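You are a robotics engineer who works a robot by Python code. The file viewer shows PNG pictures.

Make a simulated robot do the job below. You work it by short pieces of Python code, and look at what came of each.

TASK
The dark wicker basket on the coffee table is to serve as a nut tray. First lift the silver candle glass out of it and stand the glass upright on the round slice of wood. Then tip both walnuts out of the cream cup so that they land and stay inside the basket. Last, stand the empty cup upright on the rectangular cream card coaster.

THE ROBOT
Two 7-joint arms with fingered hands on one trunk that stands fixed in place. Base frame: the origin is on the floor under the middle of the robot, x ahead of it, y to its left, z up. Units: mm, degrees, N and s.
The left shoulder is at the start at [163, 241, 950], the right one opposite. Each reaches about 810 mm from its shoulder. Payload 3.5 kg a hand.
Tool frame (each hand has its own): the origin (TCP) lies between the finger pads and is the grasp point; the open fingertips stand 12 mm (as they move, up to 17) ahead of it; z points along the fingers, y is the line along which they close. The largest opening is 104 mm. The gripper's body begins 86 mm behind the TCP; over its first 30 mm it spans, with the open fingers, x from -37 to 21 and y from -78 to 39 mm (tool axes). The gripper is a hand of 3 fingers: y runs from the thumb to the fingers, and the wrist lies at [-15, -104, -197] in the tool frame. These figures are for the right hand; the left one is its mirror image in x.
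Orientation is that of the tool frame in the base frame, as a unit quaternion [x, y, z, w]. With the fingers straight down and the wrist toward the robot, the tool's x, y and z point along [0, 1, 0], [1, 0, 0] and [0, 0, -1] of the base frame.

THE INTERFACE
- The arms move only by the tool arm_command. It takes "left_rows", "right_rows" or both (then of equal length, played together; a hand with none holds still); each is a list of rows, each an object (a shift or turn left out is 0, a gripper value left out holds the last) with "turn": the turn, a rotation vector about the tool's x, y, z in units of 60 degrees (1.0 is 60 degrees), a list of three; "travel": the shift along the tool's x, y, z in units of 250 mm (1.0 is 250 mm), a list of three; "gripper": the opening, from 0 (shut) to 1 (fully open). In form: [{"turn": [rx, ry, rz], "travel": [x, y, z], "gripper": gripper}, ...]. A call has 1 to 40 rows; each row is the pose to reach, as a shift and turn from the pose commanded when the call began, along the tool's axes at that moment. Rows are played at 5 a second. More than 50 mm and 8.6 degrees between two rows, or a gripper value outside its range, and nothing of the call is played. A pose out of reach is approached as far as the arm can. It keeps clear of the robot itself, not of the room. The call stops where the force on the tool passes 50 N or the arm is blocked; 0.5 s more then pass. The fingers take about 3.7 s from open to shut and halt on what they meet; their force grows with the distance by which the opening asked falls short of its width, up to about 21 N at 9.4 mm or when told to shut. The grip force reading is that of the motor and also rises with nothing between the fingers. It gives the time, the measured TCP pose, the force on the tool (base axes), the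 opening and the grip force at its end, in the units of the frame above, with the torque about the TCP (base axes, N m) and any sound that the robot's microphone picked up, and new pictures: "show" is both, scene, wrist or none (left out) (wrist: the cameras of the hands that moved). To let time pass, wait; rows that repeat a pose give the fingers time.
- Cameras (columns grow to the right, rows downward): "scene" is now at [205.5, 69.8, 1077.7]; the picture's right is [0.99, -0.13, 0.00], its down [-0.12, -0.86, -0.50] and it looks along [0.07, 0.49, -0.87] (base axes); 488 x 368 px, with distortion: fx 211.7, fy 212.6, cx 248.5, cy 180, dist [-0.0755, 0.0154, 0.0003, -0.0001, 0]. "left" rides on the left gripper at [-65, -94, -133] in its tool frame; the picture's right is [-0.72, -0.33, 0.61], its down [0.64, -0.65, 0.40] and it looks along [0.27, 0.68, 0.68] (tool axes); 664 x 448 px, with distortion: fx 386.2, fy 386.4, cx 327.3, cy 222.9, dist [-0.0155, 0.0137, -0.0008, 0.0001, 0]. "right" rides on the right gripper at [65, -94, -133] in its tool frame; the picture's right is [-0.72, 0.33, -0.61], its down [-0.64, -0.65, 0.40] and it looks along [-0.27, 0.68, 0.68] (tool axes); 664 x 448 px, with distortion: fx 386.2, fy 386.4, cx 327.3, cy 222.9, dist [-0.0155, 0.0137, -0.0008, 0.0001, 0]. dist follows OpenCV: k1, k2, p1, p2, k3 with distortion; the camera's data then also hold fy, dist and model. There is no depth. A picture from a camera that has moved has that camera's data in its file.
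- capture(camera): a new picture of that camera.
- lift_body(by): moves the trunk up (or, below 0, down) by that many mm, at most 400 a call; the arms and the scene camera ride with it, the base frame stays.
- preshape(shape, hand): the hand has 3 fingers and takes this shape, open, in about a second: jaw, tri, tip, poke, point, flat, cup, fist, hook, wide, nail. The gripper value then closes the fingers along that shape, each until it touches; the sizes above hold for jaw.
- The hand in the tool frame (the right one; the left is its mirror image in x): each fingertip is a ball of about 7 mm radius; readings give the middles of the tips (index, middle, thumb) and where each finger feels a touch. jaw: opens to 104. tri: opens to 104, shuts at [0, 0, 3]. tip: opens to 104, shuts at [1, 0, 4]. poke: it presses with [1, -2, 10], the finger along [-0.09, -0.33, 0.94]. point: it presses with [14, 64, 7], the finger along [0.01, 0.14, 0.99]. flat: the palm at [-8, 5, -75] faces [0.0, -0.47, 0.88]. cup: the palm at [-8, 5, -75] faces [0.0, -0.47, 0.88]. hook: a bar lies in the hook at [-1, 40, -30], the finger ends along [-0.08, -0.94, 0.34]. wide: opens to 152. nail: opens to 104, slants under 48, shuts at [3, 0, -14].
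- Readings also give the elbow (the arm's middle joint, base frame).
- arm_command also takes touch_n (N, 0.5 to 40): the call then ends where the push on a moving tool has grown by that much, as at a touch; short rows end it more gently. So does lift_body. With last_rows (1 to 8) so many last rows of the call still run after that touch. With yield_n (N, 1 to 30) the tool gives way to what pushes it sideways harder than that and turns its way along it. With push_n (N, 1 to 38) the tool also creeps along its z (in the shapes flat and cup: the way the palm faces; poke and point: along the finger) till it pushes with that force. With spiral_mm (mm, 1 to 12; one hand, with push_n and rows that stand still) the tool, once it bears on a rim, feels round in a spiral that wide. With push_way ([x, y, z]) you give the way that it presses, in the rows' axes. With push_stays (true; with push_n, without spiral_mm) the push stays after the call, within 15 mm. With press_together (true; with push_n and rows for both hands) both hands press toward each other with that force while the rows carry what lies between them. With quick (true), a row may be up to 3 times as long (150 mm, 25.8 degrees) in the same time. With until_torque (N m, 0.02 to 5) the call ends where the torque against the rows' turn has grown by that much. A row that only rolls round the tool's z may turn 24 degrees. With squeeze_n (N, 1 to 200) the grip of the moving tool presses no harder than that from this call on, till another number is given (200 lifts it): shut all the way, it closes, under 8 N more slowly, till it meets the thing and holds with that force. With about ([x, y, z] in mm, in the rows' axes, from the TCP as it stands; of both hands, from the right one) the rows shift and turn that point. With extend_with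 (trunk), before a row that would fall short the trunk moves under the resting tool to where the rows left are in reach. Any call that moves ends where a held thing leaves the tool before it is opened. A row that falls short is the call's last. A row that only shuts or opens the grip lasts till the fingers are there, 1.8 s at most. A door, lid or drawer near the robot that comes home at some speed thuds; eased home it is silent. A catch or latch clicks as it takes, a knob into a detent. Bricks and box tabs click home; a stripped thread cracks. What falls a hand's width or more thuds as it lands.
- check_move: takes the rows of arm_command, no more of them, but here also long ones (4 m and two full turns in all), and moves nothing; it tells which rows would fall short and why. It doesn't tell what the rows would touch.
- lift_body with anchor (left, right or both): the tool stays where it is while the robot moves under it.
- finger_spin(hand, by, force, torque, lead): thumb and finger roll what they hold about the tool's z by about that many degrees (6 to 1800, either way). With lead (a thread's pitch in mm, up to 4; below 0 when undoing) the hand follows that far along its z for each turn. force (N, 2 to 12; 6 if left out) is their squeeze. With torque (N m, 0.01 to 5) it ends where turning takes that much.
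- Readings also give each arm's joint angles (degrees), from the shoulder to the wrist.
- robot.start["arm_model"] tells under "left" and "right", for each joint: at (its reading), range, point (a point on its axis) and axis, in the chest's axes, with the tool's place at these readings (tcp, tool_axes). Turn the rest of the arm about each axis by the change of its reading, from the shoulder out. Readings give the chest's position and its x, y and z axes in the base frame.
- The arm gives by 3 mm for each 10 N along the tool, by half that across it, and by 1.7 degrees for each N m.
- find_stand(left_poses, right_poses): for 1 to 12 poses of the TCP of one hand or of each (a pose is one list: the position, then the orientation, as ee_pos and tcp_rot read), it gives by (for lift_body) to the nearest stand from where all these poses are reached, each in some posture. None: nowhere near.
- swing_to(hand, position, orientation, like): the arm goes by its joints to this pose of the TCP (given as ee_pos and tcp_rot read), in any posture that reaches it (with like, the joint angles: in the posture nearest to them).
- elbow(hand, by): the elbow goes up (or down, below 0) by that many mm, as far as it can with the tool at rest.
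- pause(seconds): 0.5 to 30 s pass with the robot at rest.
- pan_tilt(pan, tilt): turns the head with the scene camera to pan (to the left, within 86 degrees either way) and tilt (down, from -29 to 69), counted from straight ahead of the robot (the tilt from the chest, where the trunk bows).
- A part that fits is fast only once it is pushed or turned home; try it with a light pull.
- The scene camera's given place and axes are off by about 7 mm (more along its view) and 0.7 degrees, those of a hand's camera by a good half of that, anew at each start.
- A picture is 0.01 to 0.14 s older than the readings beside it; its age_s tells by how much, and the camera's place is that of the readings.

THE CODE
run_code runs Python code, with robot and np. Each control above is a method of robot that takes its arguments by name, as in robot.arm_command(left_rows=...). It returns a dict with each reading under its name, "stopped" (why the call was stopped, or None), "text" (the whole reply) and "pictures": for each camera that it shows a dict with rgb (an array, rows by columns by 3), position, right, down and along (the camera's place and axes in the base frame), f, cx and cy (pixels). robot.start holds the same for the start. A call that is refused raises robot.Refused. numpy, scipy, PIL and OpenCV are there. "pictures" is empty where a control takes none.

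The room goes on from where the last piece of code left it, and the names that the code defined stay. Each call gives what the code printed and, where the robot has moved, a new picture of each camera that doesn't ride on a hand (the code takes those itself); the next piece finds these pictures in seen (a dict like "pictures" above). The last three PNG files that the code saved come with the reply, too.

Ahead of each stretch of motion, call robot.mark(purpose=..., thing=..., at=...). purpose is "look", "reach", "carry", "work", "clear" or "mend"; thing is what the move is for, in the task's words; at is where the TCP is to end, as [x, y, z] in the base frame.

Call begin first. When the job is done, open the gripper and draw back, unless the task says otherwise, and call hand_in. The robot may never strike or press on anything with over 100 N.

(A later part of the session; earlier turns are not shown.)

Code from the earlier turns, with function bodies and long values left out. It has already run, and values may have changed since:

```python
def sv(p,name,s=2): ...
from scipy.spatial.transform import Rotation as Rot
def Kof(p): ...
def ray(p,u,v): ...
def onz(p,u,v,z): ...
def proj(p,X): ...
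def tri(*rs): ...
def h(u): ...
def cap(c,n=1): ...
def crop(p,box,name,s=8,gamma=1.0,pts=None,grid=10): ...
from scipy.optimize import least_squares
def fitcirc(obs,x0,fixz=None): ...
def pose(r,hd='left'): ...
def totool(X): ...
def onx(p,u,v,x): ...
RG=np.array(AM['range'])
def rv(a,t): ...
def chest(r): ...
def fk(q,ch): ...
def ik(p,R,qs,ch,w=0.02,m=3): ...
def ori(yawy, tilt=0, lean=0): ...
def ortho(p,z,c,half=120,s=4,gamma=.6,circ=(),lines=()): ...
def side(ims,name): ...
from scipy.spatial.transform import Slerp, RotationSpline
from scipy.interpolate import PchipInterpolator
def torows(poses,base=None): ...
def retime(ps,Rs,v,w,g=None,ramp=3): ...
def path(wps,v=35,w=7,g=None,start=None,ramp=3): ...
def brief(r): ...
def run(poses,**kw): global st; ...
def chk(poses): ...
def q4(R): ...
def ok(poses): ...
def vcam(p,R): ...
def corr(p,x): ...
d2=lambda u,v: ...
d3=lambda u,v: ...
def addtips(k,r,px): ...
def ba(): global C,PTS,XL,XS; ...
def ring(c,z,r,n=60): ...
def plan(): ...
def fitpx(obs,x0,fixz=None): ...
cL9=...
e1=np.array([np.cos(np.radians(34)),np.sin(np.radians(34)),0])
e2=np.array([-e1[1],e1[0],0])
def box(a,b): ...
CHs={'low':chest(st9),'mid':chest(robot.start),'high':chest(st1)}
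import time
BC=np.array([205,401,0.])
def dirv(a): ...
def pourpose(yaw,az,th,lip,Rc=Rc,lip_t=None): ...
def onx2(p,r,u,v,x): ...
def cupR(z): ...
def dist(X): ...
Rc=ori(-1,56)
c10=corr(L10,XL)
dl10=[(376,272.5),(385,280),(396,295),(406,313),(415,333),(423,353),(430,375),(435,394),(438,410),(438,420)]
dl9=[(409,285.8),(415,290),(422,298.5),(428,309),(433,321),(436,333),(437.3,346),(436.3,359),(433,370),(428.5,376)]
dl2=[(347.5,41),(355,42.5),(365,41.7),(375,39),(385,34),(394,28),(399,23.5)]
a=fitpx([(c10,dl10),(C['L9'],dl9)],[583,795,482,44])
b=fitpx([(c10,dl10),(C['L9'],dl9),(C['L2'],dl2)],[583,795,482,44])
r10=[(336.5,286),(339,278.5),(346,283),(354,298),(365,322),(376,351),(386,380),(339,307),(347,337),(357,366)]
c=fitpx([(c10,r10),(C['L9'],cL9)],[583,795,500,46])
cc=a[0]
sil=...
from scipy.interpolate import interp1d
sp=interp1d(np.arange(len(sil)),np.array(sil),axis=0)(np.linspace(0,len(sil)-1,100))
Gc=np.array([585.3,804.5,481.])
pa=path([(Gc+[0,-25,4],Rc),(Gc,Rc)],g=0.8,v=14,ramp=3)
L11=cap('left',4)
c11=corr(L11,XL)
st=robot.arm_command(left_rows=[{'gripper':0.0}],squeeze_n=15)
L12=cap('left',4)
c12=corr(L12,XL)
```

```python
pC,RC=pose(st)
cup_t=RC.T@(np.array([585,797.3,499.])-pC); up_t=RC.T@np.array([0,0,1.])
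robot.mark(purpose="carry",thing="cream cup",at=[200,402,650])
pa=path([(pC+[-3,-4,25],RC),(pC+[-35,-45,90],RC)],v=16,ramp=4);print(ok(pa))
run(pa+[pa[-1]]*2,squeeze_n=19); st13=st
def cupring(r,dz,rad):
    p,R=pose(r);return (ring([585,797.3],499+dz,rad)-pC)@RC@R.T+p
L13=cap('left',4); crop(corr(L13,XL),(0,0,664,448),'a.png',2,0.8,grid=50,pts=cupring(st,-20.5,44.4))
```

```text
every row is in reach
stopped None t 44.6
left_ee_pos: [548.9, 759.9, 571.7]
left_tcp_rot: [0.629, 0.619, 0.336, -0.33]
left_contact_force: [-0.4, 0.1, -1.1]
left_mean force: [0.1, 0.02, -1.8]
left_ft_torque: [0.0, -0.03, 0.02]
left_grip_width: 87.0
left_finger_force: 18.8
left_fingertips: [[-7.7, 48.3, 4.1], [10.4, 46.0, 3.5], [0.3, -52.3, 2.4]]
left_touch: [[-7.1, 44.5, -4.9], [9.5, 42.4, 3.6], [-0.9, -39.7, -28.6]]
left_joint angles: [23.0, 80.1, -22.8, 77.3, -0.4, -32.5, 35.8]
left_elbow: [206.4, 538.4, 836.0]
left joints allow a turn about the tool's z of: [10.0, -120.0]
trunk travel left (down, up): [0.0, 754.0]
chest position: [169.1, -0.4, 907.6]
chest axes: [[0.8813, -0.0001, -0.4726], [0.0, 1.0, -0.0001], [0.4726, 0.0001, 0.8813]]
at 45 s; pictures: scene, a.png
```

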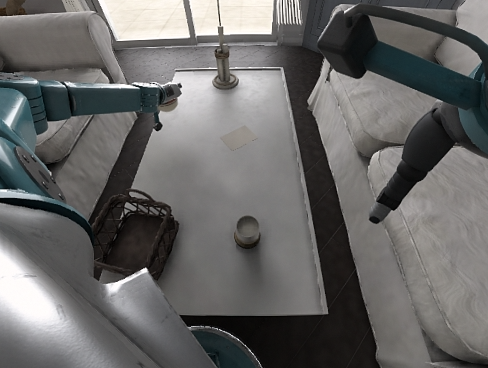

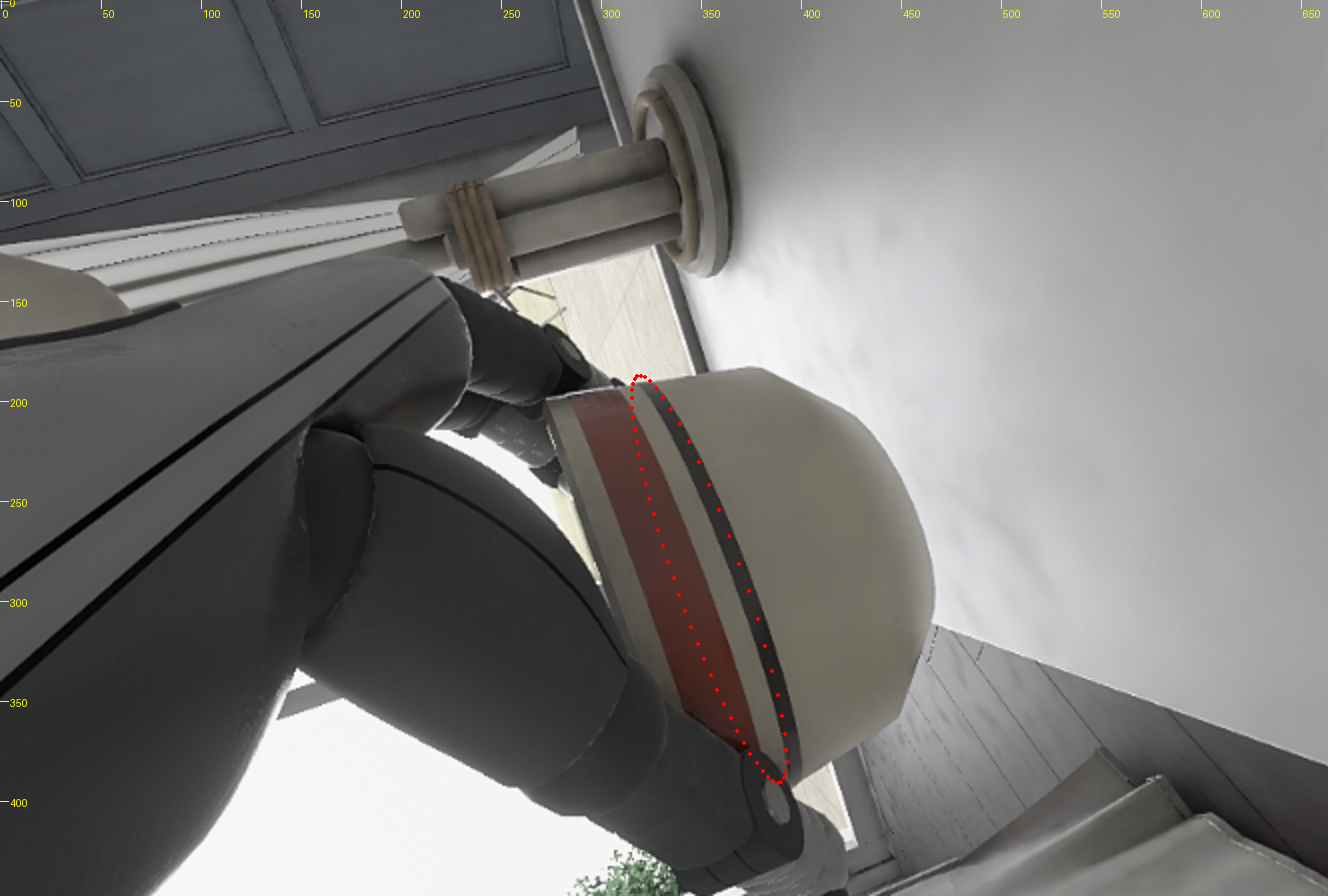

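```python
from scipy.spatial.distance import cdist
def seg(a,b,r0,r1=None,n=6):
    r1=r0 if r1 is None else r1
    return [np.r_[np.array(a,float)*(1-t)+np.array(b,float)*t,r0*(1-t)+r1*t] for t in np.linspace(0,1,n)]
H=seg([0,-52,2],[0,-50,-20],8,10)+seg([0,-50,-20],[0,-41,-52],10,12)+seg([0,-41,-52],[0,-28,-100],14,20)+seg([-7,48,4],[-9,42,-37],9)+seg([-9,42,-37],[-12,22,-75],11,14)+seg([10,46,3],[11,60,-42],9,10)+seg([11,60,-42],[11,25,-75],11,14)+seg([-8,15,-82],[-8,-50,-130],20,24)+seg([14,15,-82],[14,-50,-130],20,24)+seg([12,-60,-140],[15,-104,-197],38,52)+seg([-65,-94,-133],[0,-80,-150],30,20)
cp=[ring([585,797.3],z,r-2,24) for z,r in[(497,46.3),(478,44.4),(457,40.6),(442,28)]]
hd=[np.r_[585,797.3,z]+dirv(113)*r for r,z in[(55,493),(66,490),(70,480),(62,467),(50,460)]]
H=np.array(H+[np.r_[RC.T@(x-pC),2] for x in np.concatenate(cp)]+[np.r_[RC.T@(x-pC),6] for x in hd])
B=[]
cor=[BC+a*e1+b*e2 for a,b in[(83,70),(70,83),(-70,83),(-83,70),(-83,-70),(-70,-83),(70,-83),(83,-70),(83,70)]]
for a,b in zip(cor[:-1],cor[1:]):
    for z in (543,525,505,485): B+=seg(a+[0,0,z],b+[0,0,z],9,n=16)
for s in (1,-1):
    hp=[BC+s*a*e1+b*e2+[0,0,z] for a,b,z in[(83,-38,548),(85,-34,572),(86,-15,590),(86,15,590),(85,34,572),(83,38,548)]]
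    for a,b in zip(hp[:-1],hp[1:]): B+=seg(a,b,6)
B=np.array(B);print((PTS['hd']-BC)@e1,(PTS['hd']-BC)@e2)
def clear(w):
    X=H[:,:3]@w[1].T+w[0]
    return min((cdist(X,B[:,:3])-H[:,3:]-B[:,3]).min(),(X[:,2]-H[:,3]).min()-447)
def pp(yaw,az,th,u,z,v=0):
    d=dirv(az);lt=cup_t+RC.T@(d*45)
    return pourpose(yaw,az,th,BC+dirv(az+yaw)*u+dirv(az+yaw+90)*v+[0,0,z],RC,lt)
for yaw,az in [(-100,90),(-110,90),(-120,90),(-80,90),(-90,80),(-30,90),(-15,90)]:
    for v in (0,-10):
        o=[]
        for th,u in [(0,45),(30,38),(60,25),(75,18),(90,10),(100,5),(112,0)]:
            z=660
            while clear(pp(yaw,az,th,u,z,v))>12 and z>470:z-=4
            o.append(z+4)
        print(yaw,az,v,o)
```

```text
87.35705290001589 -10.194684462001378
-100 90 0 [620, 504, 492, 492, 504, 524, 540]
-100 90 -10 [604, 528, 532, 512, 508, 516, 536]
-110 90 0 [588, 512, 492, 492, 500, 520, 540]
-110 90 -10 [600, 560, 536, 524, 516, 508, 520]
-120 90 0 [592, 552, 492, 492, 492, 508, 536]
-120 90 -10 [604, 564, 540, 532, 520, 516, 516]
-80 90 0 [628, 504, 496, 500, 508, 528, 544]
-80 90 -10 [624, 544, 532, 520, 520, 524, 540]
-90 80 0 [628, 504, 496, 504, 512, 520, 532]
-90 80 -10 [604, 548, 532, 516, 520, 524, 532]
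-30 90 0 [596, 524, 492, 492, 512, 532, 552]
-30 90 -10 [592, 556, 540, 532, 520, 536, 552]
-15 90 0 [592, 524, 492, 492, 528, 544, 560]
-15 90 -10 [588, 528, 524, 512, 536, 548, 560]
at 45 s; pictures: none, as the robot has not moved
```

```python
YAW=-103
TH=[0,30,60,75,90,100,112,125];UU=[42,36,24,16,8,4,0,-4];ZZ=[636,596,555,536,524,528,544,565]
fu=PchipInterpolator(TH,UU);fz=PchipInterpolator(TH,ZZ)
def pour(th): return pp(YAW,90,th,float(fu(th)),float(fz(th)),-2)
P0=pour(0)
carry=path([(np.array([400,620,650.]),rv([0,0,1],-45)@RC),(np.array([285,500,662.]),rv([0,0,1],-88)@RC),(P0[0]+[12,22,22],P0[1]),P0],v=32,w=7,ramp=4)
print(len(carry),[round(clear(w)) for w in carry]);print([round(clear(pour(t))) for t in range(0,126,5)])
t=ok(carry+[pour(t) for t in np.linspace(8,120,40-len(carry))]);print(t,P0[0])
if t.startswith('every') and min(clear(w) for w in carry)>12:
    robot.mark(purpose="carry",thing="cream cup",at=P0[0].tolist())
    run(carry)
    L14=cap('left',4); crop(corr(L14,XL),(0,0,664,448),'a.png',2,0.7,grid=50,pts=np.r_[cupring(st,-20.5,44.4),[PTS['bc'],PTS['hd'],PTS['br']]])
    S14=cap('scene',3);crop(S14,(30,120,250,330),'b.png',5,0.7)
```

```text
21 [85, 92, 103, 116, 119, 109, 106, 109, 110, 114, 100, 79, 59, 41, 26, 21, 16, 23, 24, 23, 25]
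[25, 23, 20, 20, 21, 24, 24, 23, 22, 22, 21, 21, 22, 22, 22, 23, 22, 22, 23, 21, 18, 16, 16, 16, 17, 19]
every row is in reach [209.1 398.6 620.3]
stopped None t 49.3
left_ee_pos: [209.9, 402.0, 622.6]
left_tcp_rot: [0.875, -0.107, 0.468, 0.061]
left_contact_force: [-0.5, -0.1, -1.3]
left_ft_torque: [-0.05, 0.0, 0.02]
left_grip_width: 86.9
left_finger_force: 19.2
left_fingertips: [[-6.1, 46.5, 4.1], [8.8, 44.5, 4.0], [-0.1, -53.5, 2.4]]
left_touch: [[-6.7, 43.9, -3.5], [10.4, 41.1, 3.1], [-2.0, -39.8, -29.0]]
left_joint angles: [15.5, 114.8, -103.5, 116.8, -145.0, -77.0, 89.6]
left_elbow: [205.4, 528.7, 996.8]
left joints allow a turn about the tool's z of: [70.0, -70.0]
trunk travel left (down, up): [0.0, 754.0]
chest position: [171.2, 0.2, 906.4]
chest axes: [[0.8805, 0.0, -0.474], [0.0, 1.0, -0.0001], [0.474, 0.0001, 0.8805]]
at 49 s; pictures: scene, a.png, b.png
```

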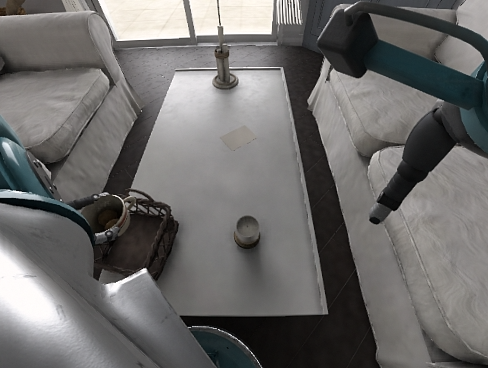

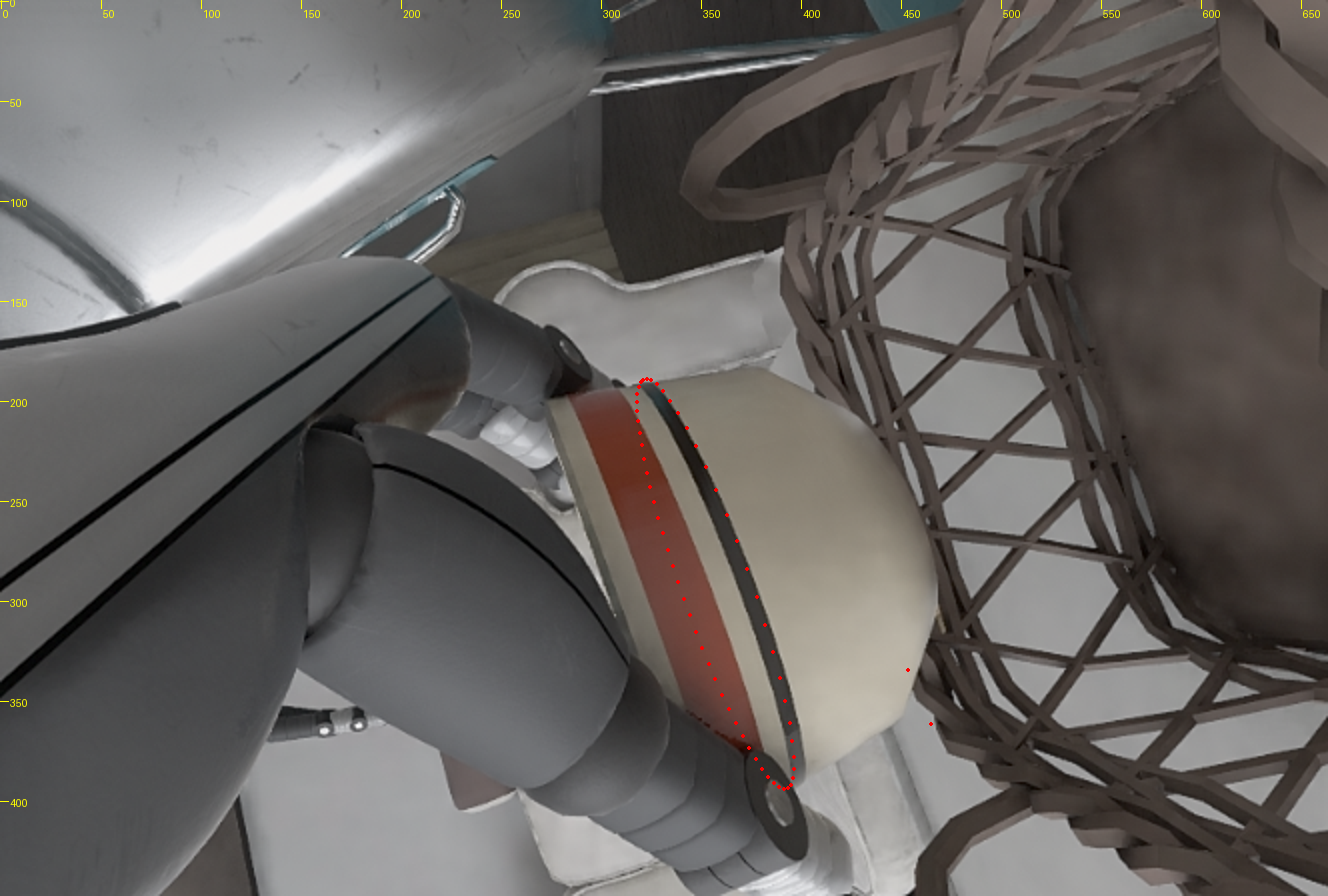

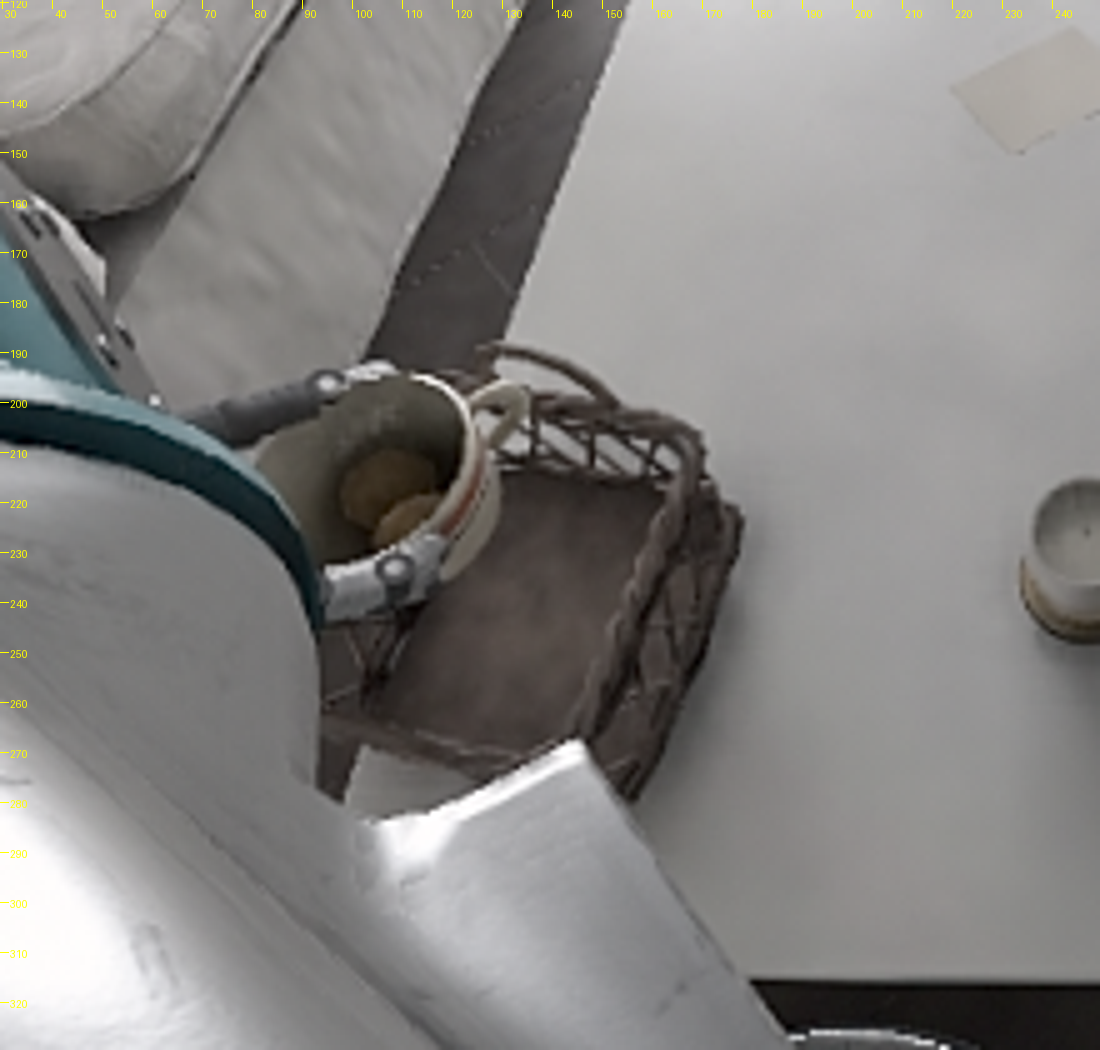

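```python
ths=[2,6,12,19,26,33,40,46,52,57,62,66,70,73.5,77,80,83,86,89,92,95,98,101,103,104]
seq=[pour(t) for t in ths]
t=ok(seq);print(t)
if t.startswith('every'):
    robot.mark(purpose="work",thing="walnuts",at=seq[-1][0].tolist())
    run(seq)
    L15=cap('left',3); crop(corr(L15,XL),(0,0,664,448),'a.png',2,0.7,grid=50,pts=cupring(st,-20.5,44.4))
    S15=cap('scene',3);crop(S15,(30,120,250,330),'b.png',5,0.7)
```

```text
left hand would fall short: row 17, 18, 19, 20, 21, 22, 23, 24, 25 (row 17: joint 2, 7 at its end (1 is at the shoulder); short by 3.0 mm and 4.0 degrees; another posture of the arm reaches the last pose; with extend_with the robot looks for a place from which the rows are in reach)
at 49 s; pictures: scene
```

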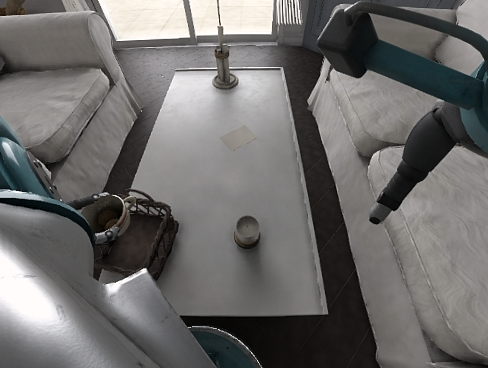

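```python
CH=chest(st);qc=np.array(st['left_joint angles'])
def ikfix(p,R,qs,j,val):
    def f(q):
        a,b,_=fk(q,CH);return np.r_[a-p,200*Rot.from_matrix(b@R.T).as_rotvec(),3*(q[j]-val)]
    s=least_squares(f,qs,max_nfev=50);return s.x,np.linalg.norm(s.fun)
for j3 in (-140,-120,-103,-80,-60,-40,-20,0,20):
    q=qc.copy()
    for x in np.linspace(qc[2],j3,8): q,e=ikfix(*pour(0),q,2,x)
    o=[q.copy()];el=fk(q,CH)[2][3]
    for t in range(8,113,8):
        q,e=ikfix(*pour(t),q,2,j3)
        if t in(56,112):o.append(q.copy())
    print(j3,el,*[x.round() for x in o],round(e))
for y1,az in [(-120,90),(-135,90),(-150,90),(-103,110),(-120,105),(-103,75),(-85,90)]:
    seq=[pp(YAW+(y1-YAW)*t/112,az,t,float(fu(t)),float(fz(t)),-2) for t in ths+[108,112]]
    print(y1,az,round(min(clear(w) for w in seq)),ok(seq)[:150])
```

```text
-140 [ 15.6 469.8 993.4] [  83.  135. -135.  115. -183.  -65.  129.] [ 147.  144. -129.  130. -265. -107.  254.] [ 202.  171. -140.  112. -396. -174.  197.] 0
-120 [ 139.1  515.  1015.5] [  45.  120. -120.  117. -157.  -69.  102.] [ 140.  148. -120.  131. -260. -104.  249.] [ 222.  188. -120.  112. -451. -148.  158.] 0
-103 [206.1 527.3 993.5] [  14.  114. -103.  117. -144.  -77.   88.] [  77.  127. -103.  131. -235.  -55.  230.] [  85.   90. -103.  112. -240.  -92.  287.] 0
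-80 [265.1 528.1 954.8] [ -22.  114.  -80.  117. -134.  -87.   76.] [  29.  127.  -80.  131. -200.  -36.  196.] [  62.   90.  -80.  112. -240.  -92.  287.] 0
-60 [317.4 515.1 894.1] [ -57.  120.  -60.  117. -125. -100.   65.] [ -40.  148.  -60.  131. -121.  -59.  121.] [ -78.  188.  -60.  112. -125.  -86.  179.] 0
-40 [338.5 469.8 766.9] [ -97.  135.  -45.  115. -115. -127.   48.] [ -33.  144.  -51.  130. -131.  -46.  138.] [ -58.  171.  -40.  112. -147.  -66.  200.] 0
-20 [298.7 501.  787.4] [ -98.  123.  -31.  109. -118. -119.   52.] [ -26.  138.  -41.  128. -157.  -33.  170.] [ -38.  139.  -20.  112. -194.  -59.  244.] 0
0 [172.5 542.3 873.2] [ -96.   90.    0.   97. -139.  -96.   76.] [ -19.  112.  -17.  116. -220.  -52.  238.] [ -18.   90.   -0.  112. -240.  -92.  287.] 0
20 [ 50.3 501.  966.5] [ -98.   57.   31.  109. -168.  -72.  108.] [ -26.   41.   41.  128. -268. -109.  262.] [   2.   41.   20.  112. -266. -143.  304.] 0
-120 90 18 left hand would fall short: row 16, 17, 18, 19, 20, 21, 22, 23, 24, 25, 26, 27 (row 16: joint 2, 7 at its end (1 is at the shoulder); short by 3.0 mm 
-135 90 19 left hand would fall short: row 14, 15, 16, 17, 18, 19, 20, 21, 22, 23, 24, 25, 26, 27 (row 14: joint 2, 5 at its end (1 is at the shoulder); short by
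-150 90 12 left hand would fall short: row 13, 14, 15, 16, 17, 18, 19, 20, 21, 22, 23, 24, 25, 26, 27 (row 13: joint 2, 5 at its end (1 is at the shoulder); shor
-103 110 3 left hand would fall short: row 21, 22, 23, 24, 25, 26, 27 (row 21: joint 2, 7 at its end (1 is at the shoulder); short by 3.0 mm and 5.0 degrees; ano
-120 105 5 left hand would fall short: row 18, 19, 20, 21, 22, 23, 24, 25, 26, 27 (row 18: joint 2, 7 at its end (1 is at the shoulder); short by 3.0 mm and 4.0 
-103 75 18 left hand would fall short: row 16, 17, 18, 19, 20, 21, 22, 23, 24, 25, 26, 27 (row 16: joint 2, 7 at its end (1 is at the shoulder); short by 2.0 mm 
-85 90 16 left hand would fall short: row 18, 19, 20, 21, 22, 23, 24, 25, 26, 27 (row 18: joint 2, 7 at its end (1 is at the shoulder); short by 3.0 mm and 4.0
at 49 s; pictures: scene
```

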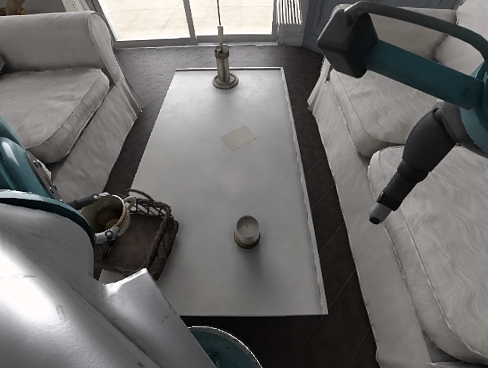

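```python
def ikc(p,R,qs):
    mid=RG.mean(1);half=(RG[:,1]-RG[:,0])/2
    def f(q):
        a,b,_=fk(q,CH);pen=np.maximum(0,np.abs(q-mid)-(half-25))
        return np.r_[a-p,200*Rot.from_matrix(b@R.T).as_rotvec(),0.03*(q-qs),0.003*pen**2]
    s=least_squares(f,np.clip(qs,RG[:,0]+3.1,RG[:,1]-3.1),bounds=(RG[:,0]+3,RG[:,1]-3),max_nfev=25)
    return s.x,np.linalg.norm(s.fun[:6])
t0=time.time()
for az in (30,60,90,110,130,150):
    row=[]
    for y1 in (-140,-103,-70,-40,-10,20):
        q=qc.copy();got=0
        for t in range(8,121,8):
            w=pp(YAW+(y1-YAW)*min(1,t/110),az,t,float(fu(t)),max(float(fz(t)),545),-2)
            q,e=ikc(*w,q)
            if e>3:break
            got=t
        row.append(got)
        if got>=104: print('  ',az,y1,got,q.round(),fk(q,CH)[2][3].round())
    print(az,row)
print(time.time()-t0)
```

```text
30 [40, 32, 32, 24, 24, 24]
60 [40, 32, 32, 32, 24, 24]
90 [64, 72, 72, 80, 72, 72]
110 [72, 80, 80, 80, 80, 72]
130 [88, 80, 80, 80, 80, 88]
   150 20 104 [ -37.   25.  -22.  109. -111. -112.  169.] [-51. 359. 754.]
150 [64, 72, 80, 80, 88, 104]
6.707154035568237
at 49 s; pictures: none, as the robot has not moved
```

```python
t0=time.time()
tt=np.r_[np.arange(4,60,4),np.arange(60,113,6.5)]
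for az in (90,110):
  for ym,ye,tm in [(-80,-80,40),(-60,-60,40),(-60,-30,40),(-45,-100,45),(-30,-100,50),(-75,-30,30),(-55,-103,30)]:
    fy=lambda t:np.interp(t,[0,tm,112],[YAW,ym,ye])
    seq=[pp(fy(t),az,t,float(fu(t)),max(float(fz(t)),545),-2) for t in tt]
    print(az,ym,ye,tm,round(min(clear(w) for w in seq)),ok(seq)[22:170])
print(time.time()-t0)
```

```text
90 -80 -80 40 15 hort: row 19, 20, 21, 22, 23 (row 19: joint 2, 7 at its end (1 is at the shoulder); short by 2.0 mm and 4.0 degrees; another posture of the arm reac
90 -60 -60 40 7 hort: row 20, 21, 22, 23 (row 20: joint 2, 7 at its end (1 is at the shoulder); short by 3.0 mm and 7.0 degrees; another posture of the arm reaches 
90 -60 -30 40 7 hort: row 20, 21, 22, 23 (row 20: joint 1, 2, 7 at its end (1 is at the shoulder); short by 3.0 mm and 8.0 degrees; another posture of the arm reach
90 -45 -100 45 15 hort: row 19, 20, 21, 22, 23 (row 19: joint 2, 7 at its end (1 is at the shoulder); short by 2.0 mm and 4.0 degrees; another posture of the arm reac
90 -30 -100 50 15 hort: row 20, 21, 22, 23 (row 20: joint 2, 7 at its end (1 is at the shoulder); short by 5.0 mm and 12.0 degrees; another posture of the arm reaches
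90 -75 -30 30 7 hort: row 20, 21, 22, 23 (row 20: joint 1, 2, 7 at its end (1 is at the shoulder); short by 3.0 mm and 8.0 degrees; another posture of the arm reach
90 -55 -103 30 14 hort: row 19, 20, 21, 22, 23 (row 19: joint 2, 7 at its end (1 is at the shoulder); short by 2.0 mm and 5.0 degrees; another posture of the arm reac
110 -80 -80 40 6 hort: row 21, 22, 23 (row 21: joint 1, 7 at its end (1 is at the shoulder); short by 3.0 mm and 7.0 degrees; another posture of the arm reaches the 
110 -60 -60 40 10 hort: row 20, 21, 22, 23 (row 20: joint 1, 7 at its end (1 is at the shoulder); short by 1.0 mm and 5.0 degrees; another posture of the arm reaches 
110 -60 -30 40 16 hort: row 20, 21, 22, 23 (row 20: joint 1, 7 at its end (1 is at the shoulder); short by 3.0 mm and 8.0 degrees; another posture of the arm reaches 
110 -45 -100 45 5 hort: row 21, 22, 23 (row 21: joint 1, 7 at its end (1 is at the shoulder); short by 3.0 mm and 9.0 degrees; another posture of the arm reaches the 
110 -30 -100 50 5 hort: row 21, 22, 23 (row 21: joint 1, 7 at its end (1 is at the shoulder); short by 3.0 mm and 11.0 degrees; another posture of the arm reaches the
110 -75 -30 30 16 hort: row 20, 21, 22, 23 (row 20: joint 1, 7 at its end (1 is at the shoulder); short by 3.0 mm and 8.0 degrees; another posture of the arm reaches 
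110 -55 -103 30 4 hort: row 21, 22, 23 (row 21: joint 1, 2, 7 at its end (1 is at the shoulder); short by 2.0 mm and 6.0 degrees; another posture of the arm reaches t
9.253591299057007
at 49 s; pictures: scene
```

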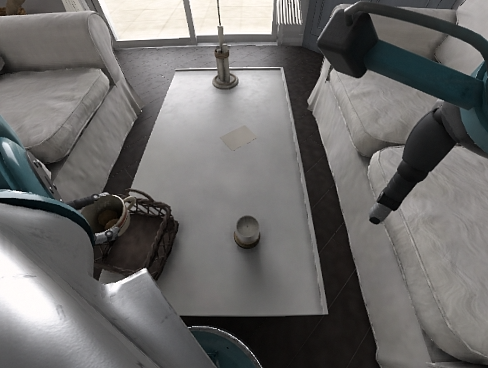

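```python
def chest_at(dz):
    zs=[0,53,153];cs=[CHs[k] for k in('low','mid','high')]
    return np.array([np.interp(dz,zs,[c[0][i] for c in cs]) for i in range(3)]),Slerp(zs,Rot.from_matrix([c[1] for c in cs]))(dz).as_matrix()
CH0=CH
def gen(yaw,az,th,rimc):
    d=dirv(az);R=rv([0,0,1],yaw)@rv(np.cross([0,0,1],d),th)@RC
    return (np.array(rimc)-R@cup_t,R)
for dz in (70,100,125,153):
    q=qc.copy()
    for x in np.linspace(0,dz,8):
        CH=chest_at(x);q,e=ikc(*P0,q)
    qs=q.copy();print('dz',dz,'start',q.round(),fk(q,CH)[2][3].round())
    # no flip
    got=0
    for t in range(8,121,8):
        q,e=ikc(*pour(t),q)
        if e>3:break
        got=t
    print('   plain pour to',got,q.round())
    # nearest straight-wrist pose
    def f(q):
        p,R,_=fk(q,CH);up=R@up_t;rim=p+R@cup_t
        return np.r_[(rim-[210,401,615])*1,5*q[5],Rot.from_matrix(R@pour(35)[1].T).as_rotvec()*20,3*max(0,np.degrees(np.arccos(up[2]))-42),0.05*(q-qs)]
    s=least_squares(f,np.clip(qs,RG[:,0]+6.1,RG[:,1]-6.1),bounds=(RG[:,0]+6,RG[:,1]-6));p,R,js=fk(s.x,CH)
    up=R@up_t
    print('   straight',s.x.round(),js[3].round(),'rim',(p+R@cup_t).round(),'tilt',np.degrees(np.arccos(up[2])).round(),'dir',np.degrees(np.arctan2(up[1],up[0])).round(),'from start',np.degrees(Rot.from_matrix(R@P0[1].T).magnitude()).round(),'to 60',np.degrees(Rot.from_matrix(R@pour(60)[1].T).magnitude()).round(),'clr',round(clear((p,R))))
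    q=np.array([-20,90,0,110,-60,60,80.])
    for t in (50,80,112):
        q,e=ikc(*pour(t),q);print('   other',t,q.round(),round(e))
CH=CH0
```

```text
dz 70 start [  15.  104.  -98.  110. -142.  -68.   95.] [ 157.  540. 1012.]
   plain pour to 72 [ -54.  144.  -32.  115. -139.  -41.  169.]
   straight [  40.  118.  -99.  138. -138.   -0.  115.] [ 116.  520. 1078.] rim [211. 402. 611.] tilt 42.0 dir -36.0 from start 43.0 to 60 31.0 clr 13
   other 50 [ 22. 112. -77. 122. -19.  31.  13.] 0
   other 80 [ 25.  95. -60. 112. -60.  58.  78.] 0
   other 112 [ 41.  75. -63.  94. -66.  96. 105.] 0
dz 100 start [  15.   99.  -97.  105. -142.  -65.   97.] [ 139.  542. 1016.]
   plain pour to 72 [ -63.  144.  -27.  109. -136.  -41.  169.]
   straight [  34.  111.  -94.  133. -129.   -0.  110.] [ 119.  531. 1079.] rim [210. 401. 615.] tilt 42.0 dir -33.0 from start 43.0 to 60 29.0 clr 14
   other 50 [ 10. 107. -67. 117. -18.  29.  13.] 0
   other 80 [ 23.  88. -59. 106. -64.  61.  79.] 0
   other 112 [ 40.  69. -65.  86. -69.  97. 102.] 0
dz 125 start [  16.   94.  -97.  101. -142.  -63.  100.] [ 126.  543. 1019.]
   plain pour to 64 [ -63.  139.  -23.  108. -139.  -37.  169.]
   straight [  27.  106.  -88.  128. -129.   -0.  112.] [ 122.  538. 1078.] rim [210. 401. 615.] tilt 42.0 dir -32.0 from start 43.0 to 60 28.0 clr 15
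   other 50 [-51.  55.  30. 113. -79.  67.  57.] 0
   other 80 [-15.  61.  -1. 100. -88.  88.  85.] 0
   other 112 [ 25.  58. -41.  78. -82. 108. 102.] 0
dz 153 start [  16.   89.  -97.   96. -142.  -62.  102.] [ 114.  541. 1020.]
   plain pour to 56 [ -63.  127.  -17.  107. -149.  -30.  169.]
   straight [  24.  100.  -87.  123. -130.   -0.  114.] [ 115.  542. 1075.] rim [210. 401. 615.] tilt 41.0 dir -31.0 from start 42.0 to 60 28.0 clr 15
   other 50 [-49.  63.  19. 107. -74.  58.  54.] 0
   other 80 [-63. 116.   0. 102. -26.  35.  52.] 31
   other 112 [-63. 129.   0.  99. -24.  51.  74.] 76
at 49 s; pictures: none, as the robot has not moved
```

```python
def pour2(t,azm,ym,tm=42,dv=0,dz=0):
    k=np.interp(t,[0,tm,80],[1,1,0]); ky=np.interp(t,[0,tm,85],[0,1,0])
    p,R=pour(t);rim=p+R@cup_t
    return gen(YAW+(ym-YAW)*ky,90+(azm-90)*k,t,rim+np.array([0,dv,dz])*ky)
tt=np.r_[np.arange(4,60,4),np.arange(60,113,4)]
def scan(dv=0,dz=0):
    for ym in (-103,-90,-115):
        for azm in (75,60,45):
            seq=[pour2(t,azm,ym,45,dv,dz) for t in tt]
            print(azm,ym,round(min(clear(w) for w in seq)),ok(seq)[:175])
scan(5,0)
```

```text
75 -103 16 left hand would fall short: row 21, 22, 23, 24, 25, 26, 27, 28 (row 21: joint 2, 7 at its end (1 is at the shoulder); short by 2.0 mm and 5.0 degrees; another posture of the a
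60 -103 15 left hand would fall short: row 12, 13, 14, 21, 22, 23, 24, 25, 26, 27, 28 (row 12: joint 4 at its end (1 is at the shoulder); short by 3.0 mm and 5.0 degrees; another posture
45 -103 11 left hand would fall short: row 11, 12, 13, 14, 15, 16, 17, 18, 20, 21, 22, 23, 24, 25, 26, 27, 28 (row 11: joint 4 at its end (1 is at the shoulder); short by 3.0 mm and 5.0 
75 -90 15 left hand would fall short: row 21, 22, 23, 24, 25, 26, 27, 28 (row 21: joint 2, 7 at its end (1 is at the shoulder); short by 2.0 mm and 5.0 degrees; another posture of the a
60 -90 13 left hand would fall short: row 11, 12, 13, 14, 21, 22, 23, 24, 25, 26, 27, 28 (row 11: joint 4 at its end (1 is at the shoulder); short by 2.0 mm and 3.0 degrees; another pos
45 -90 10 left hand would fall short: row 10, 11, 12, 13, 14, 15, 16, 17, 18, 21, 22, 23, 24, 25, 26, 27, 28 (row 10: joint 4 at its end (1 is at the shoulder); short by 2.0 mm and 4.0 
75 -115 16 left hand would fall short: row 21, 22, 23, 24, 25, 26, 27, 28 (row 21: joint 2, 7 at its end (1 is at the shoulder); short by 3.0 mm and 6.0 degrees; another posture of the a
60 -115 16 left hand would fall short: row 13, 14, 20, 21, 22, 23, 24, 25, 26, 27, 28 (row 13: joint 4 at its end (1 is at the shoulder); short by 4.0 mm and 6.0 degrees; another posture
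45 -115 9 left hand would fall short: row 11, 12, 13, 14, 15, 16, 17, 18, 20, 21, 22, 23, 24, 25, 26, 27, 28 (row 11: joint 4 at its end (1 is at the shoulder); short by 2.0 mm and 3.0
at 49 s; pictures: scene
```

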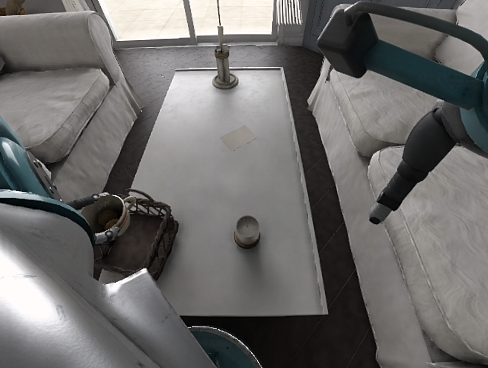

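```python
robot.mark(purpose="work",thing="walnuts",at=pour(104)[0].tolist())
st=robot.lift_body(by=85,anchor='left');brief(st);CH=chest(st);qc=np.array(st['left_joint angles'])
print(ok([pour(t) for t in tt])[:170])
scan(3,4)
```

```text
stopped None t 51.3
left_ee_pos: [210.8, 400.2, 621.1]
left_tcp_rot: [0.877, -0.108, 0.465, 0.059]
left_contact_force: [0.4, -0.2, -1.9]
left_ft_torque: [-0.01, 0.01, 0.03]
left_grip_width: 86.0
left_finger_force: 18.7
left_fingertips: [[-6.1, 46.5, 4.1], [10.3, 45.2, 4.0], [-1.1, -53.5, 2.8]]
left_touch: [[-5.8, 44.1, -3.6], [11.4, 40.8, 2.1], [-1.6, -41.3, -29.1]]
left_joint angles: [15.8, 101.9, -97.7, 107.8, -142.4, -66.3, 97.1]
left_elbow: [149.9, 543.3, 1016.2]
trunk travel left (down, up): [-85.0, 669.0]
chest position: [130.5, 0.3, 990.1]
chest axes: [[0.9328, -0.0001, -0.3604], [0.0, 1.0, -0.0001], [0.3604, 0.0001, 0.9328]]
left hand would fall short: row 21, 22, 23, 24, 25, 26, 27, 28 (row 21: joint 2, 7 at its end (1 is at the shoulder); short by 3.0 mm and 7.0 degrees; another posture of 
75 -103 16 left hand would fall short: row 21, 22, 23, 24, 25, 26, 27, 28 (row 21: joint 2, 7 at its end (1 is at the shoulder); short by 4.0 mm and 6.0 degrees; another posture of the a
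60 -103 16 every row is in reach
45 -103 11 every row is in reach
75 -90 16 left hand would fall short: row 21, 22, 23, 24, 25, 26, 27, 28 (row 21: joint 2, 7 at its end (1 is at the shoulder); short by 4.0 mm and 6.0 degrees; another posture of the a
60 -90 14 every row is in reach
45 -90 10 every row is in reach
75 -115 16 left hand would fall short: row 20, 21, 22, 23, 24, 25, 26, 27, 28 (row 20: joint 2, 7 at its end (1 is at the shoulder); short by 2.0 mm and 4.0 degrees; another posture of t
60 -115 16 left hand would fall short: row 20, 21, 22, 23, 24, 25, 26, 27, 28 (row 20: joint 2, 7 at its end (1 is at the shoulder); short by 3.0 mm and 5.0 degrees; another posture of t
45 -115 10 every row is in reach
at 51 s; pictures: scene
```

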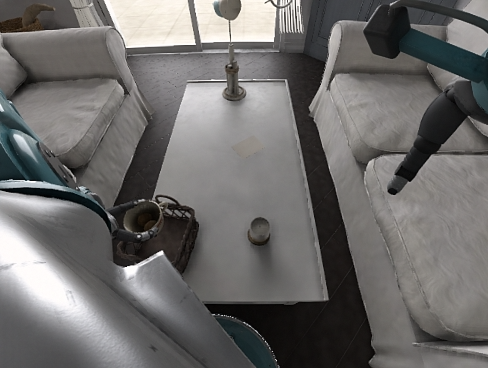

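```python
pr=lambda t:pour2(t,52,-98,45,0,24)
t1=[2,6,11,16,21,26,30,34,38,42,46,50,54,58,62];t2=[66,70,74,77,80,83,86,89,92,95,98,101,103,104]
s1=[pr(t) for t in t1];s2=[pr(t) for t in t2]
print([round(clear(w)) for w in s1+s2]);t=ok(s1+s2+[pr(110),pr(116)]);print(t)
if t.startswith('every') and min(clear(w) for w in s1+s2)>12:
    run(s1)
    La=cap('left',1); crop(corr(La,XL),(0,0,664,448),'c.png',2,0.7,grid=50,pts=cupring(st,-20.5,44.4))
    t=ok(s2+[pr(110),pr(116)]);print(t)
    if st['stopped'] is None and t.startswith('every') and np.linalg.norm(pose(st)[0]-s1[-1][0])<6:
        run(s2)
    L15=cap('left',3); crop(corr(L15,XL),(0,0,664,448),'a.png',2,0.7,grid=50,pts=cupring(st,-20.5,44.4))
    S15=cap('scene',3);crop(S15,(50,120,270,330),'b.png',5,0.7)
```

```text
[24, 23, 22, 20, 18, 17, 16, 16, 15, 15, 15, 18, 23, 23, 23, 25, 24, 24, 24, 23, 23, 22, 23, 23, 21, 19, 17, 17, 16]
every row is in reach
stopped None t 54.8
left_ee_pos: [197.0, 407.5, 593.4]
left_tcp_rot: [0.975, -0.17, -0.008, -0.144]
left_contact_force: [0.5, -0.1, -2.7]
left_ft_torque: [-0.04, -0.03, 0.01]
left_grip_width: 85.5
left_finger_force: 19.1
left_fingertips: [[-6.1, 46.5, 4.1], [10.3, 45.2, 4.0], [-1.1, -53.0, 3.4]]
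left_touch: [[-5.5, 44.0, -3.9], [10.7, 40.0, 2.8], [-2.0, -41.0, -28.6]]
left_joint angles: [63.7, 108.7, -101.6, 134.2, -95.4, 41.3, 88.3]
left_elbow: [96.4, 533.8, 1029.8]
left joints allow a turn about the tool's z of: [140.0, -80.0]
trunk travel left (down, up): [-85.0, 669.0]
chest position: [128.8, 1.2, 992.0]
chest axes: [[0.9333, 0.0, -0.3592], [0.0, 1.0, -0.0002], [0.3592, 0.0002, 0.9333]]
every row is in reach
stopped None t 58.0
left_ee_pos: [202.0, 401.0, 573.3]
left_tcp_rot: [0.907, -0.104, -0.405, -0.04]
left_contact_force: [0.1, -0.1, -2.3]
left_ft_torque: [-0.03, -0.03, 0.01]
left_grip_width: 87.9
left_finger_force: 19.4
left_fingertips: [[-6.1, 46.5, 4.1], [10.3, 45.2, 4.0], [-0.5, -56.1, 3.0]]
left_touch: [[-5.8, 43.3, -4.0], [11.4, 40.6, 2.1], [-1.6, -42.1, -29.0]]
left_joint angles: [68.7, 76.3, -101.5, 94.2, -61.0, 81.3, 95.4]
left_elbow: [218.8, 527.1, 913.9]
left joints allow a turn about the tool's z of: [280.0, -60.0]
trunk travel left (down, up): [-85.0, 669.0]
chest position: [129.0, -0.1, 992.2]
chest axes: [[0.9338, 0.0, -0.3578], [0.0, 1.0, 0.0], [0.3578, 0.0, 0.9338]]
heard: thud, thud
at 59 s; pictures: scene, c.png, a.png, b.png
```

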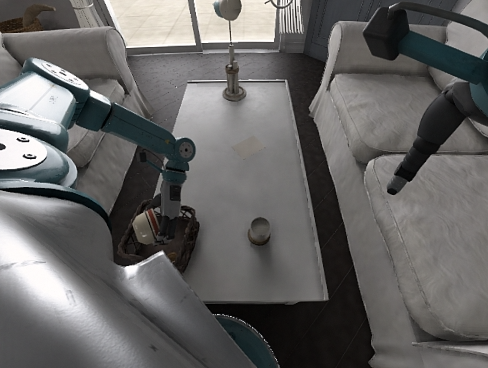

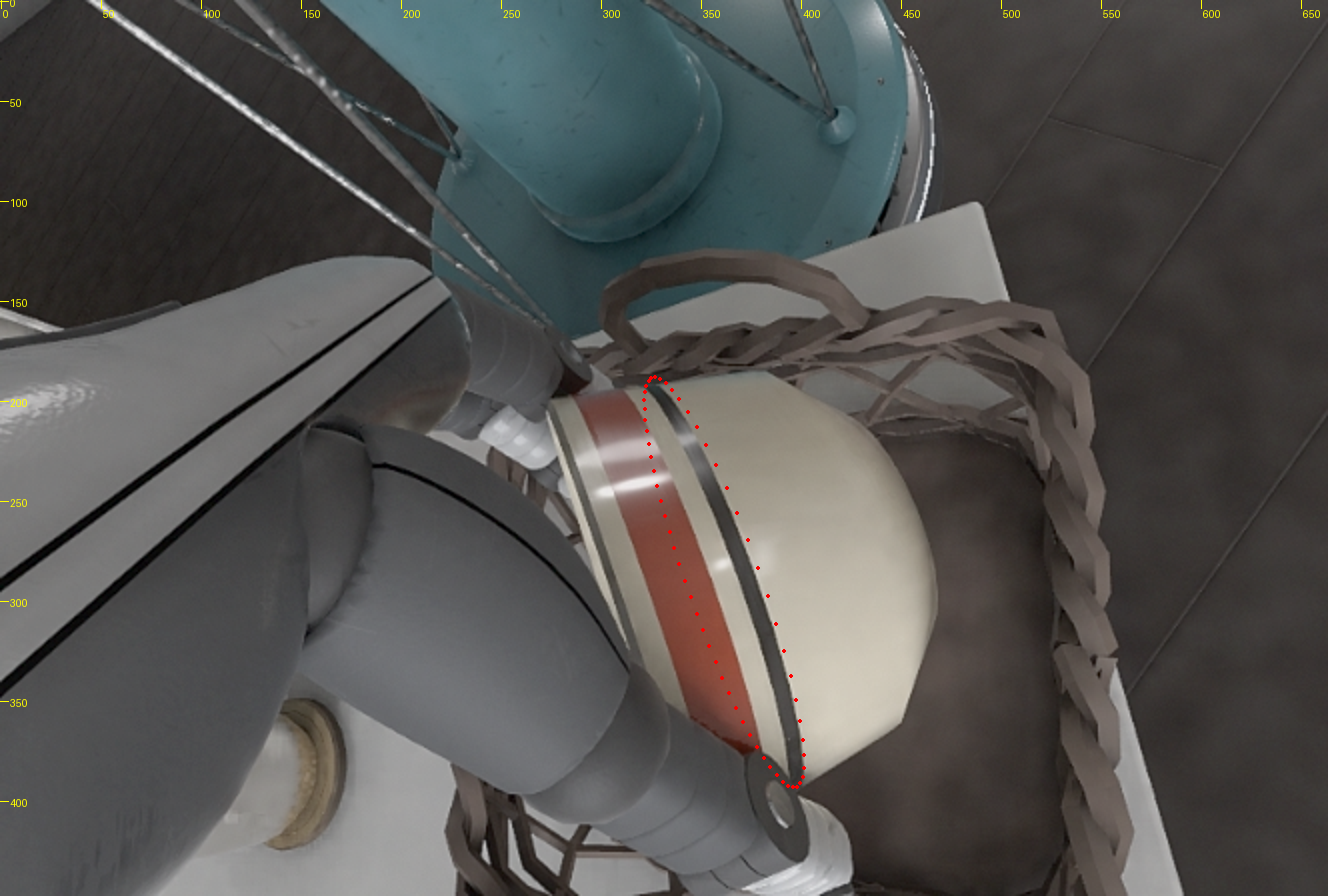

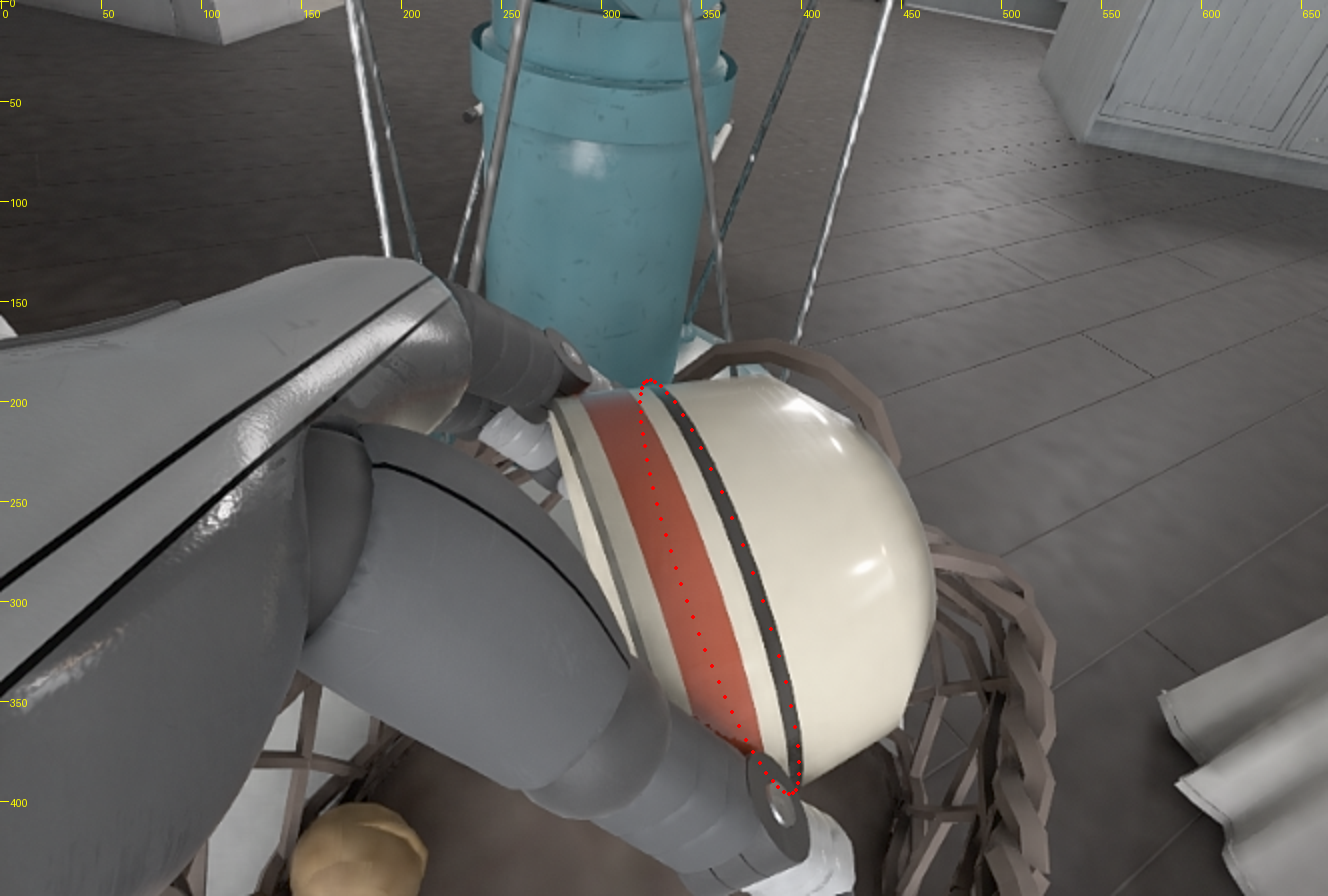

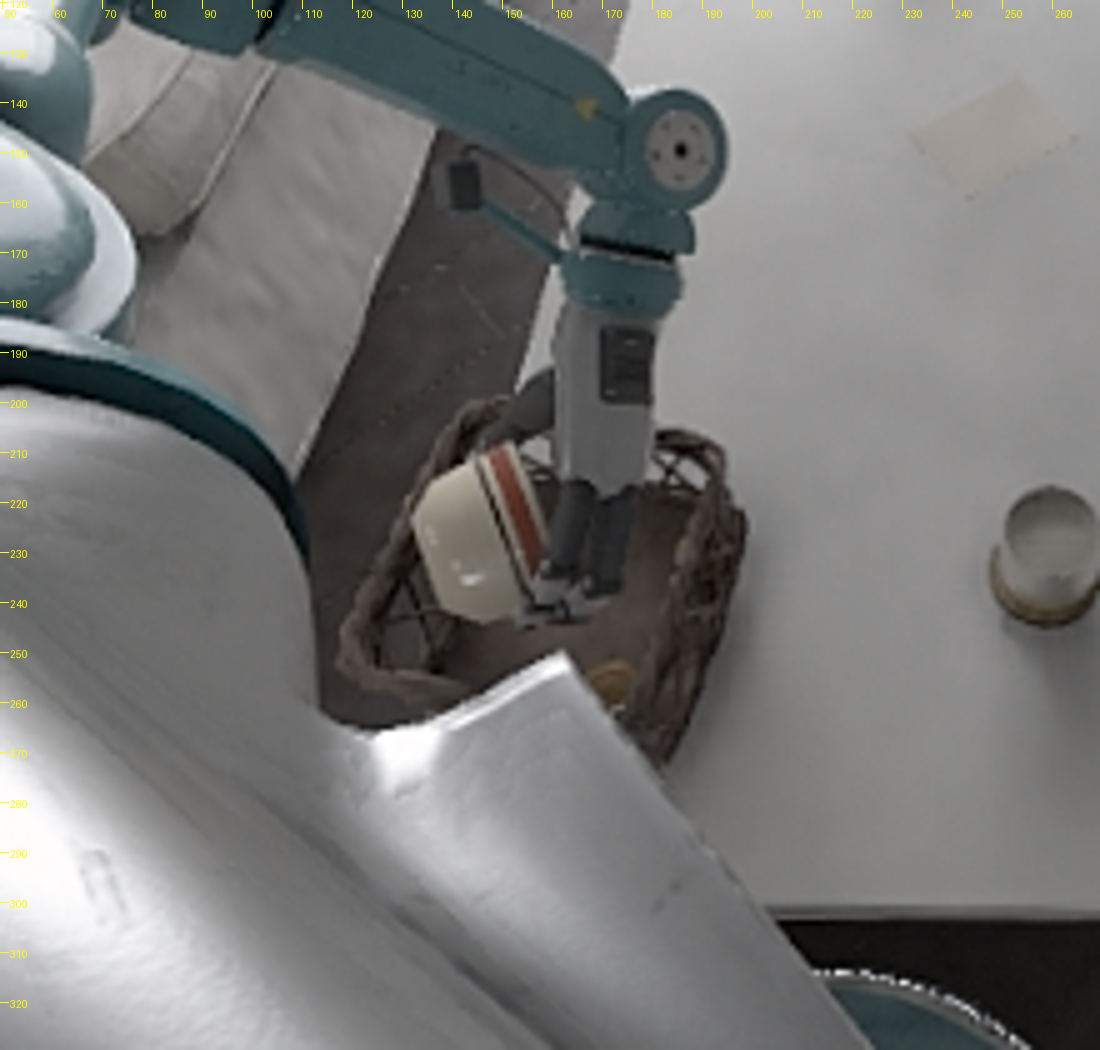

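```python
S16=corr(cap('scene',8),XS);L16=corr(cap('left',3),XL)
print('scene nut',onz(S16,172,256.5,462),'second?',onz(S16,188,235,462),'hand nut',onz(L16,*d2(358,865),462))
crop(S16,(135,190,215,280),'a.png',11,0.6)
crop(L16,(0,0,664,448),'b.png',1,0.7,grid=50)
card=np.mean([PTS['c%d'%i] for i in range(4)],0);print(card)
CH=chest(st);p,R=pose(st)
def place(yaw,dz): return gen(yaw,90,0,np.r_[card[:2],499+dz])
def tocard(yaw):
    return path([gen(-102,90,92,[215,399,615]),gen(-92,90,70,[270,410,675]),gen(-65,90,35,[450,455,660]),gen(yaw,90,0,np.r_[card[:2]-[25,8],570]),place(yaw,25)],v=32,w=7,ramp=3)
for yaw in (-30,-45,-55):
    pa=tocard(yaw);print(yaw,len(pa),[round(clear(w)) for w in pa][:16],ok(pa+[place(yaw,-5)])[:200])
```

```text
scene nut [188.4 342.8 462. ] second? [264.4 363.7 462. ] hand nut [278.2 371.8 462. ]
[684.2 511.1 443.2]
-30 23 [23, 28, 33, 42, 21, 10, 9, 19, 31, 52, 70, 93, 119, 116, 111, 111] every row is in reach
-45 23 [23, 28, 33, 42, 22, 10, 9, 18, 31, 52, 70, 93, 119, 118, 114, 115] every row is in reach
-55 23 [23, 28, 33, 42, 21, 10, 9, 19, 31, 52, 70, 93, 119, 119, 117, 119] left hand would fall short: row 24 (row 24: the arm is stretched; short by 11.0 mm and 0.0 degrees; the last pose is in reach with the trunk moved by -50.0 mm; with extend_with the robot looks for a p
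at 59 s; pictures: scene, a.png, b.png
```

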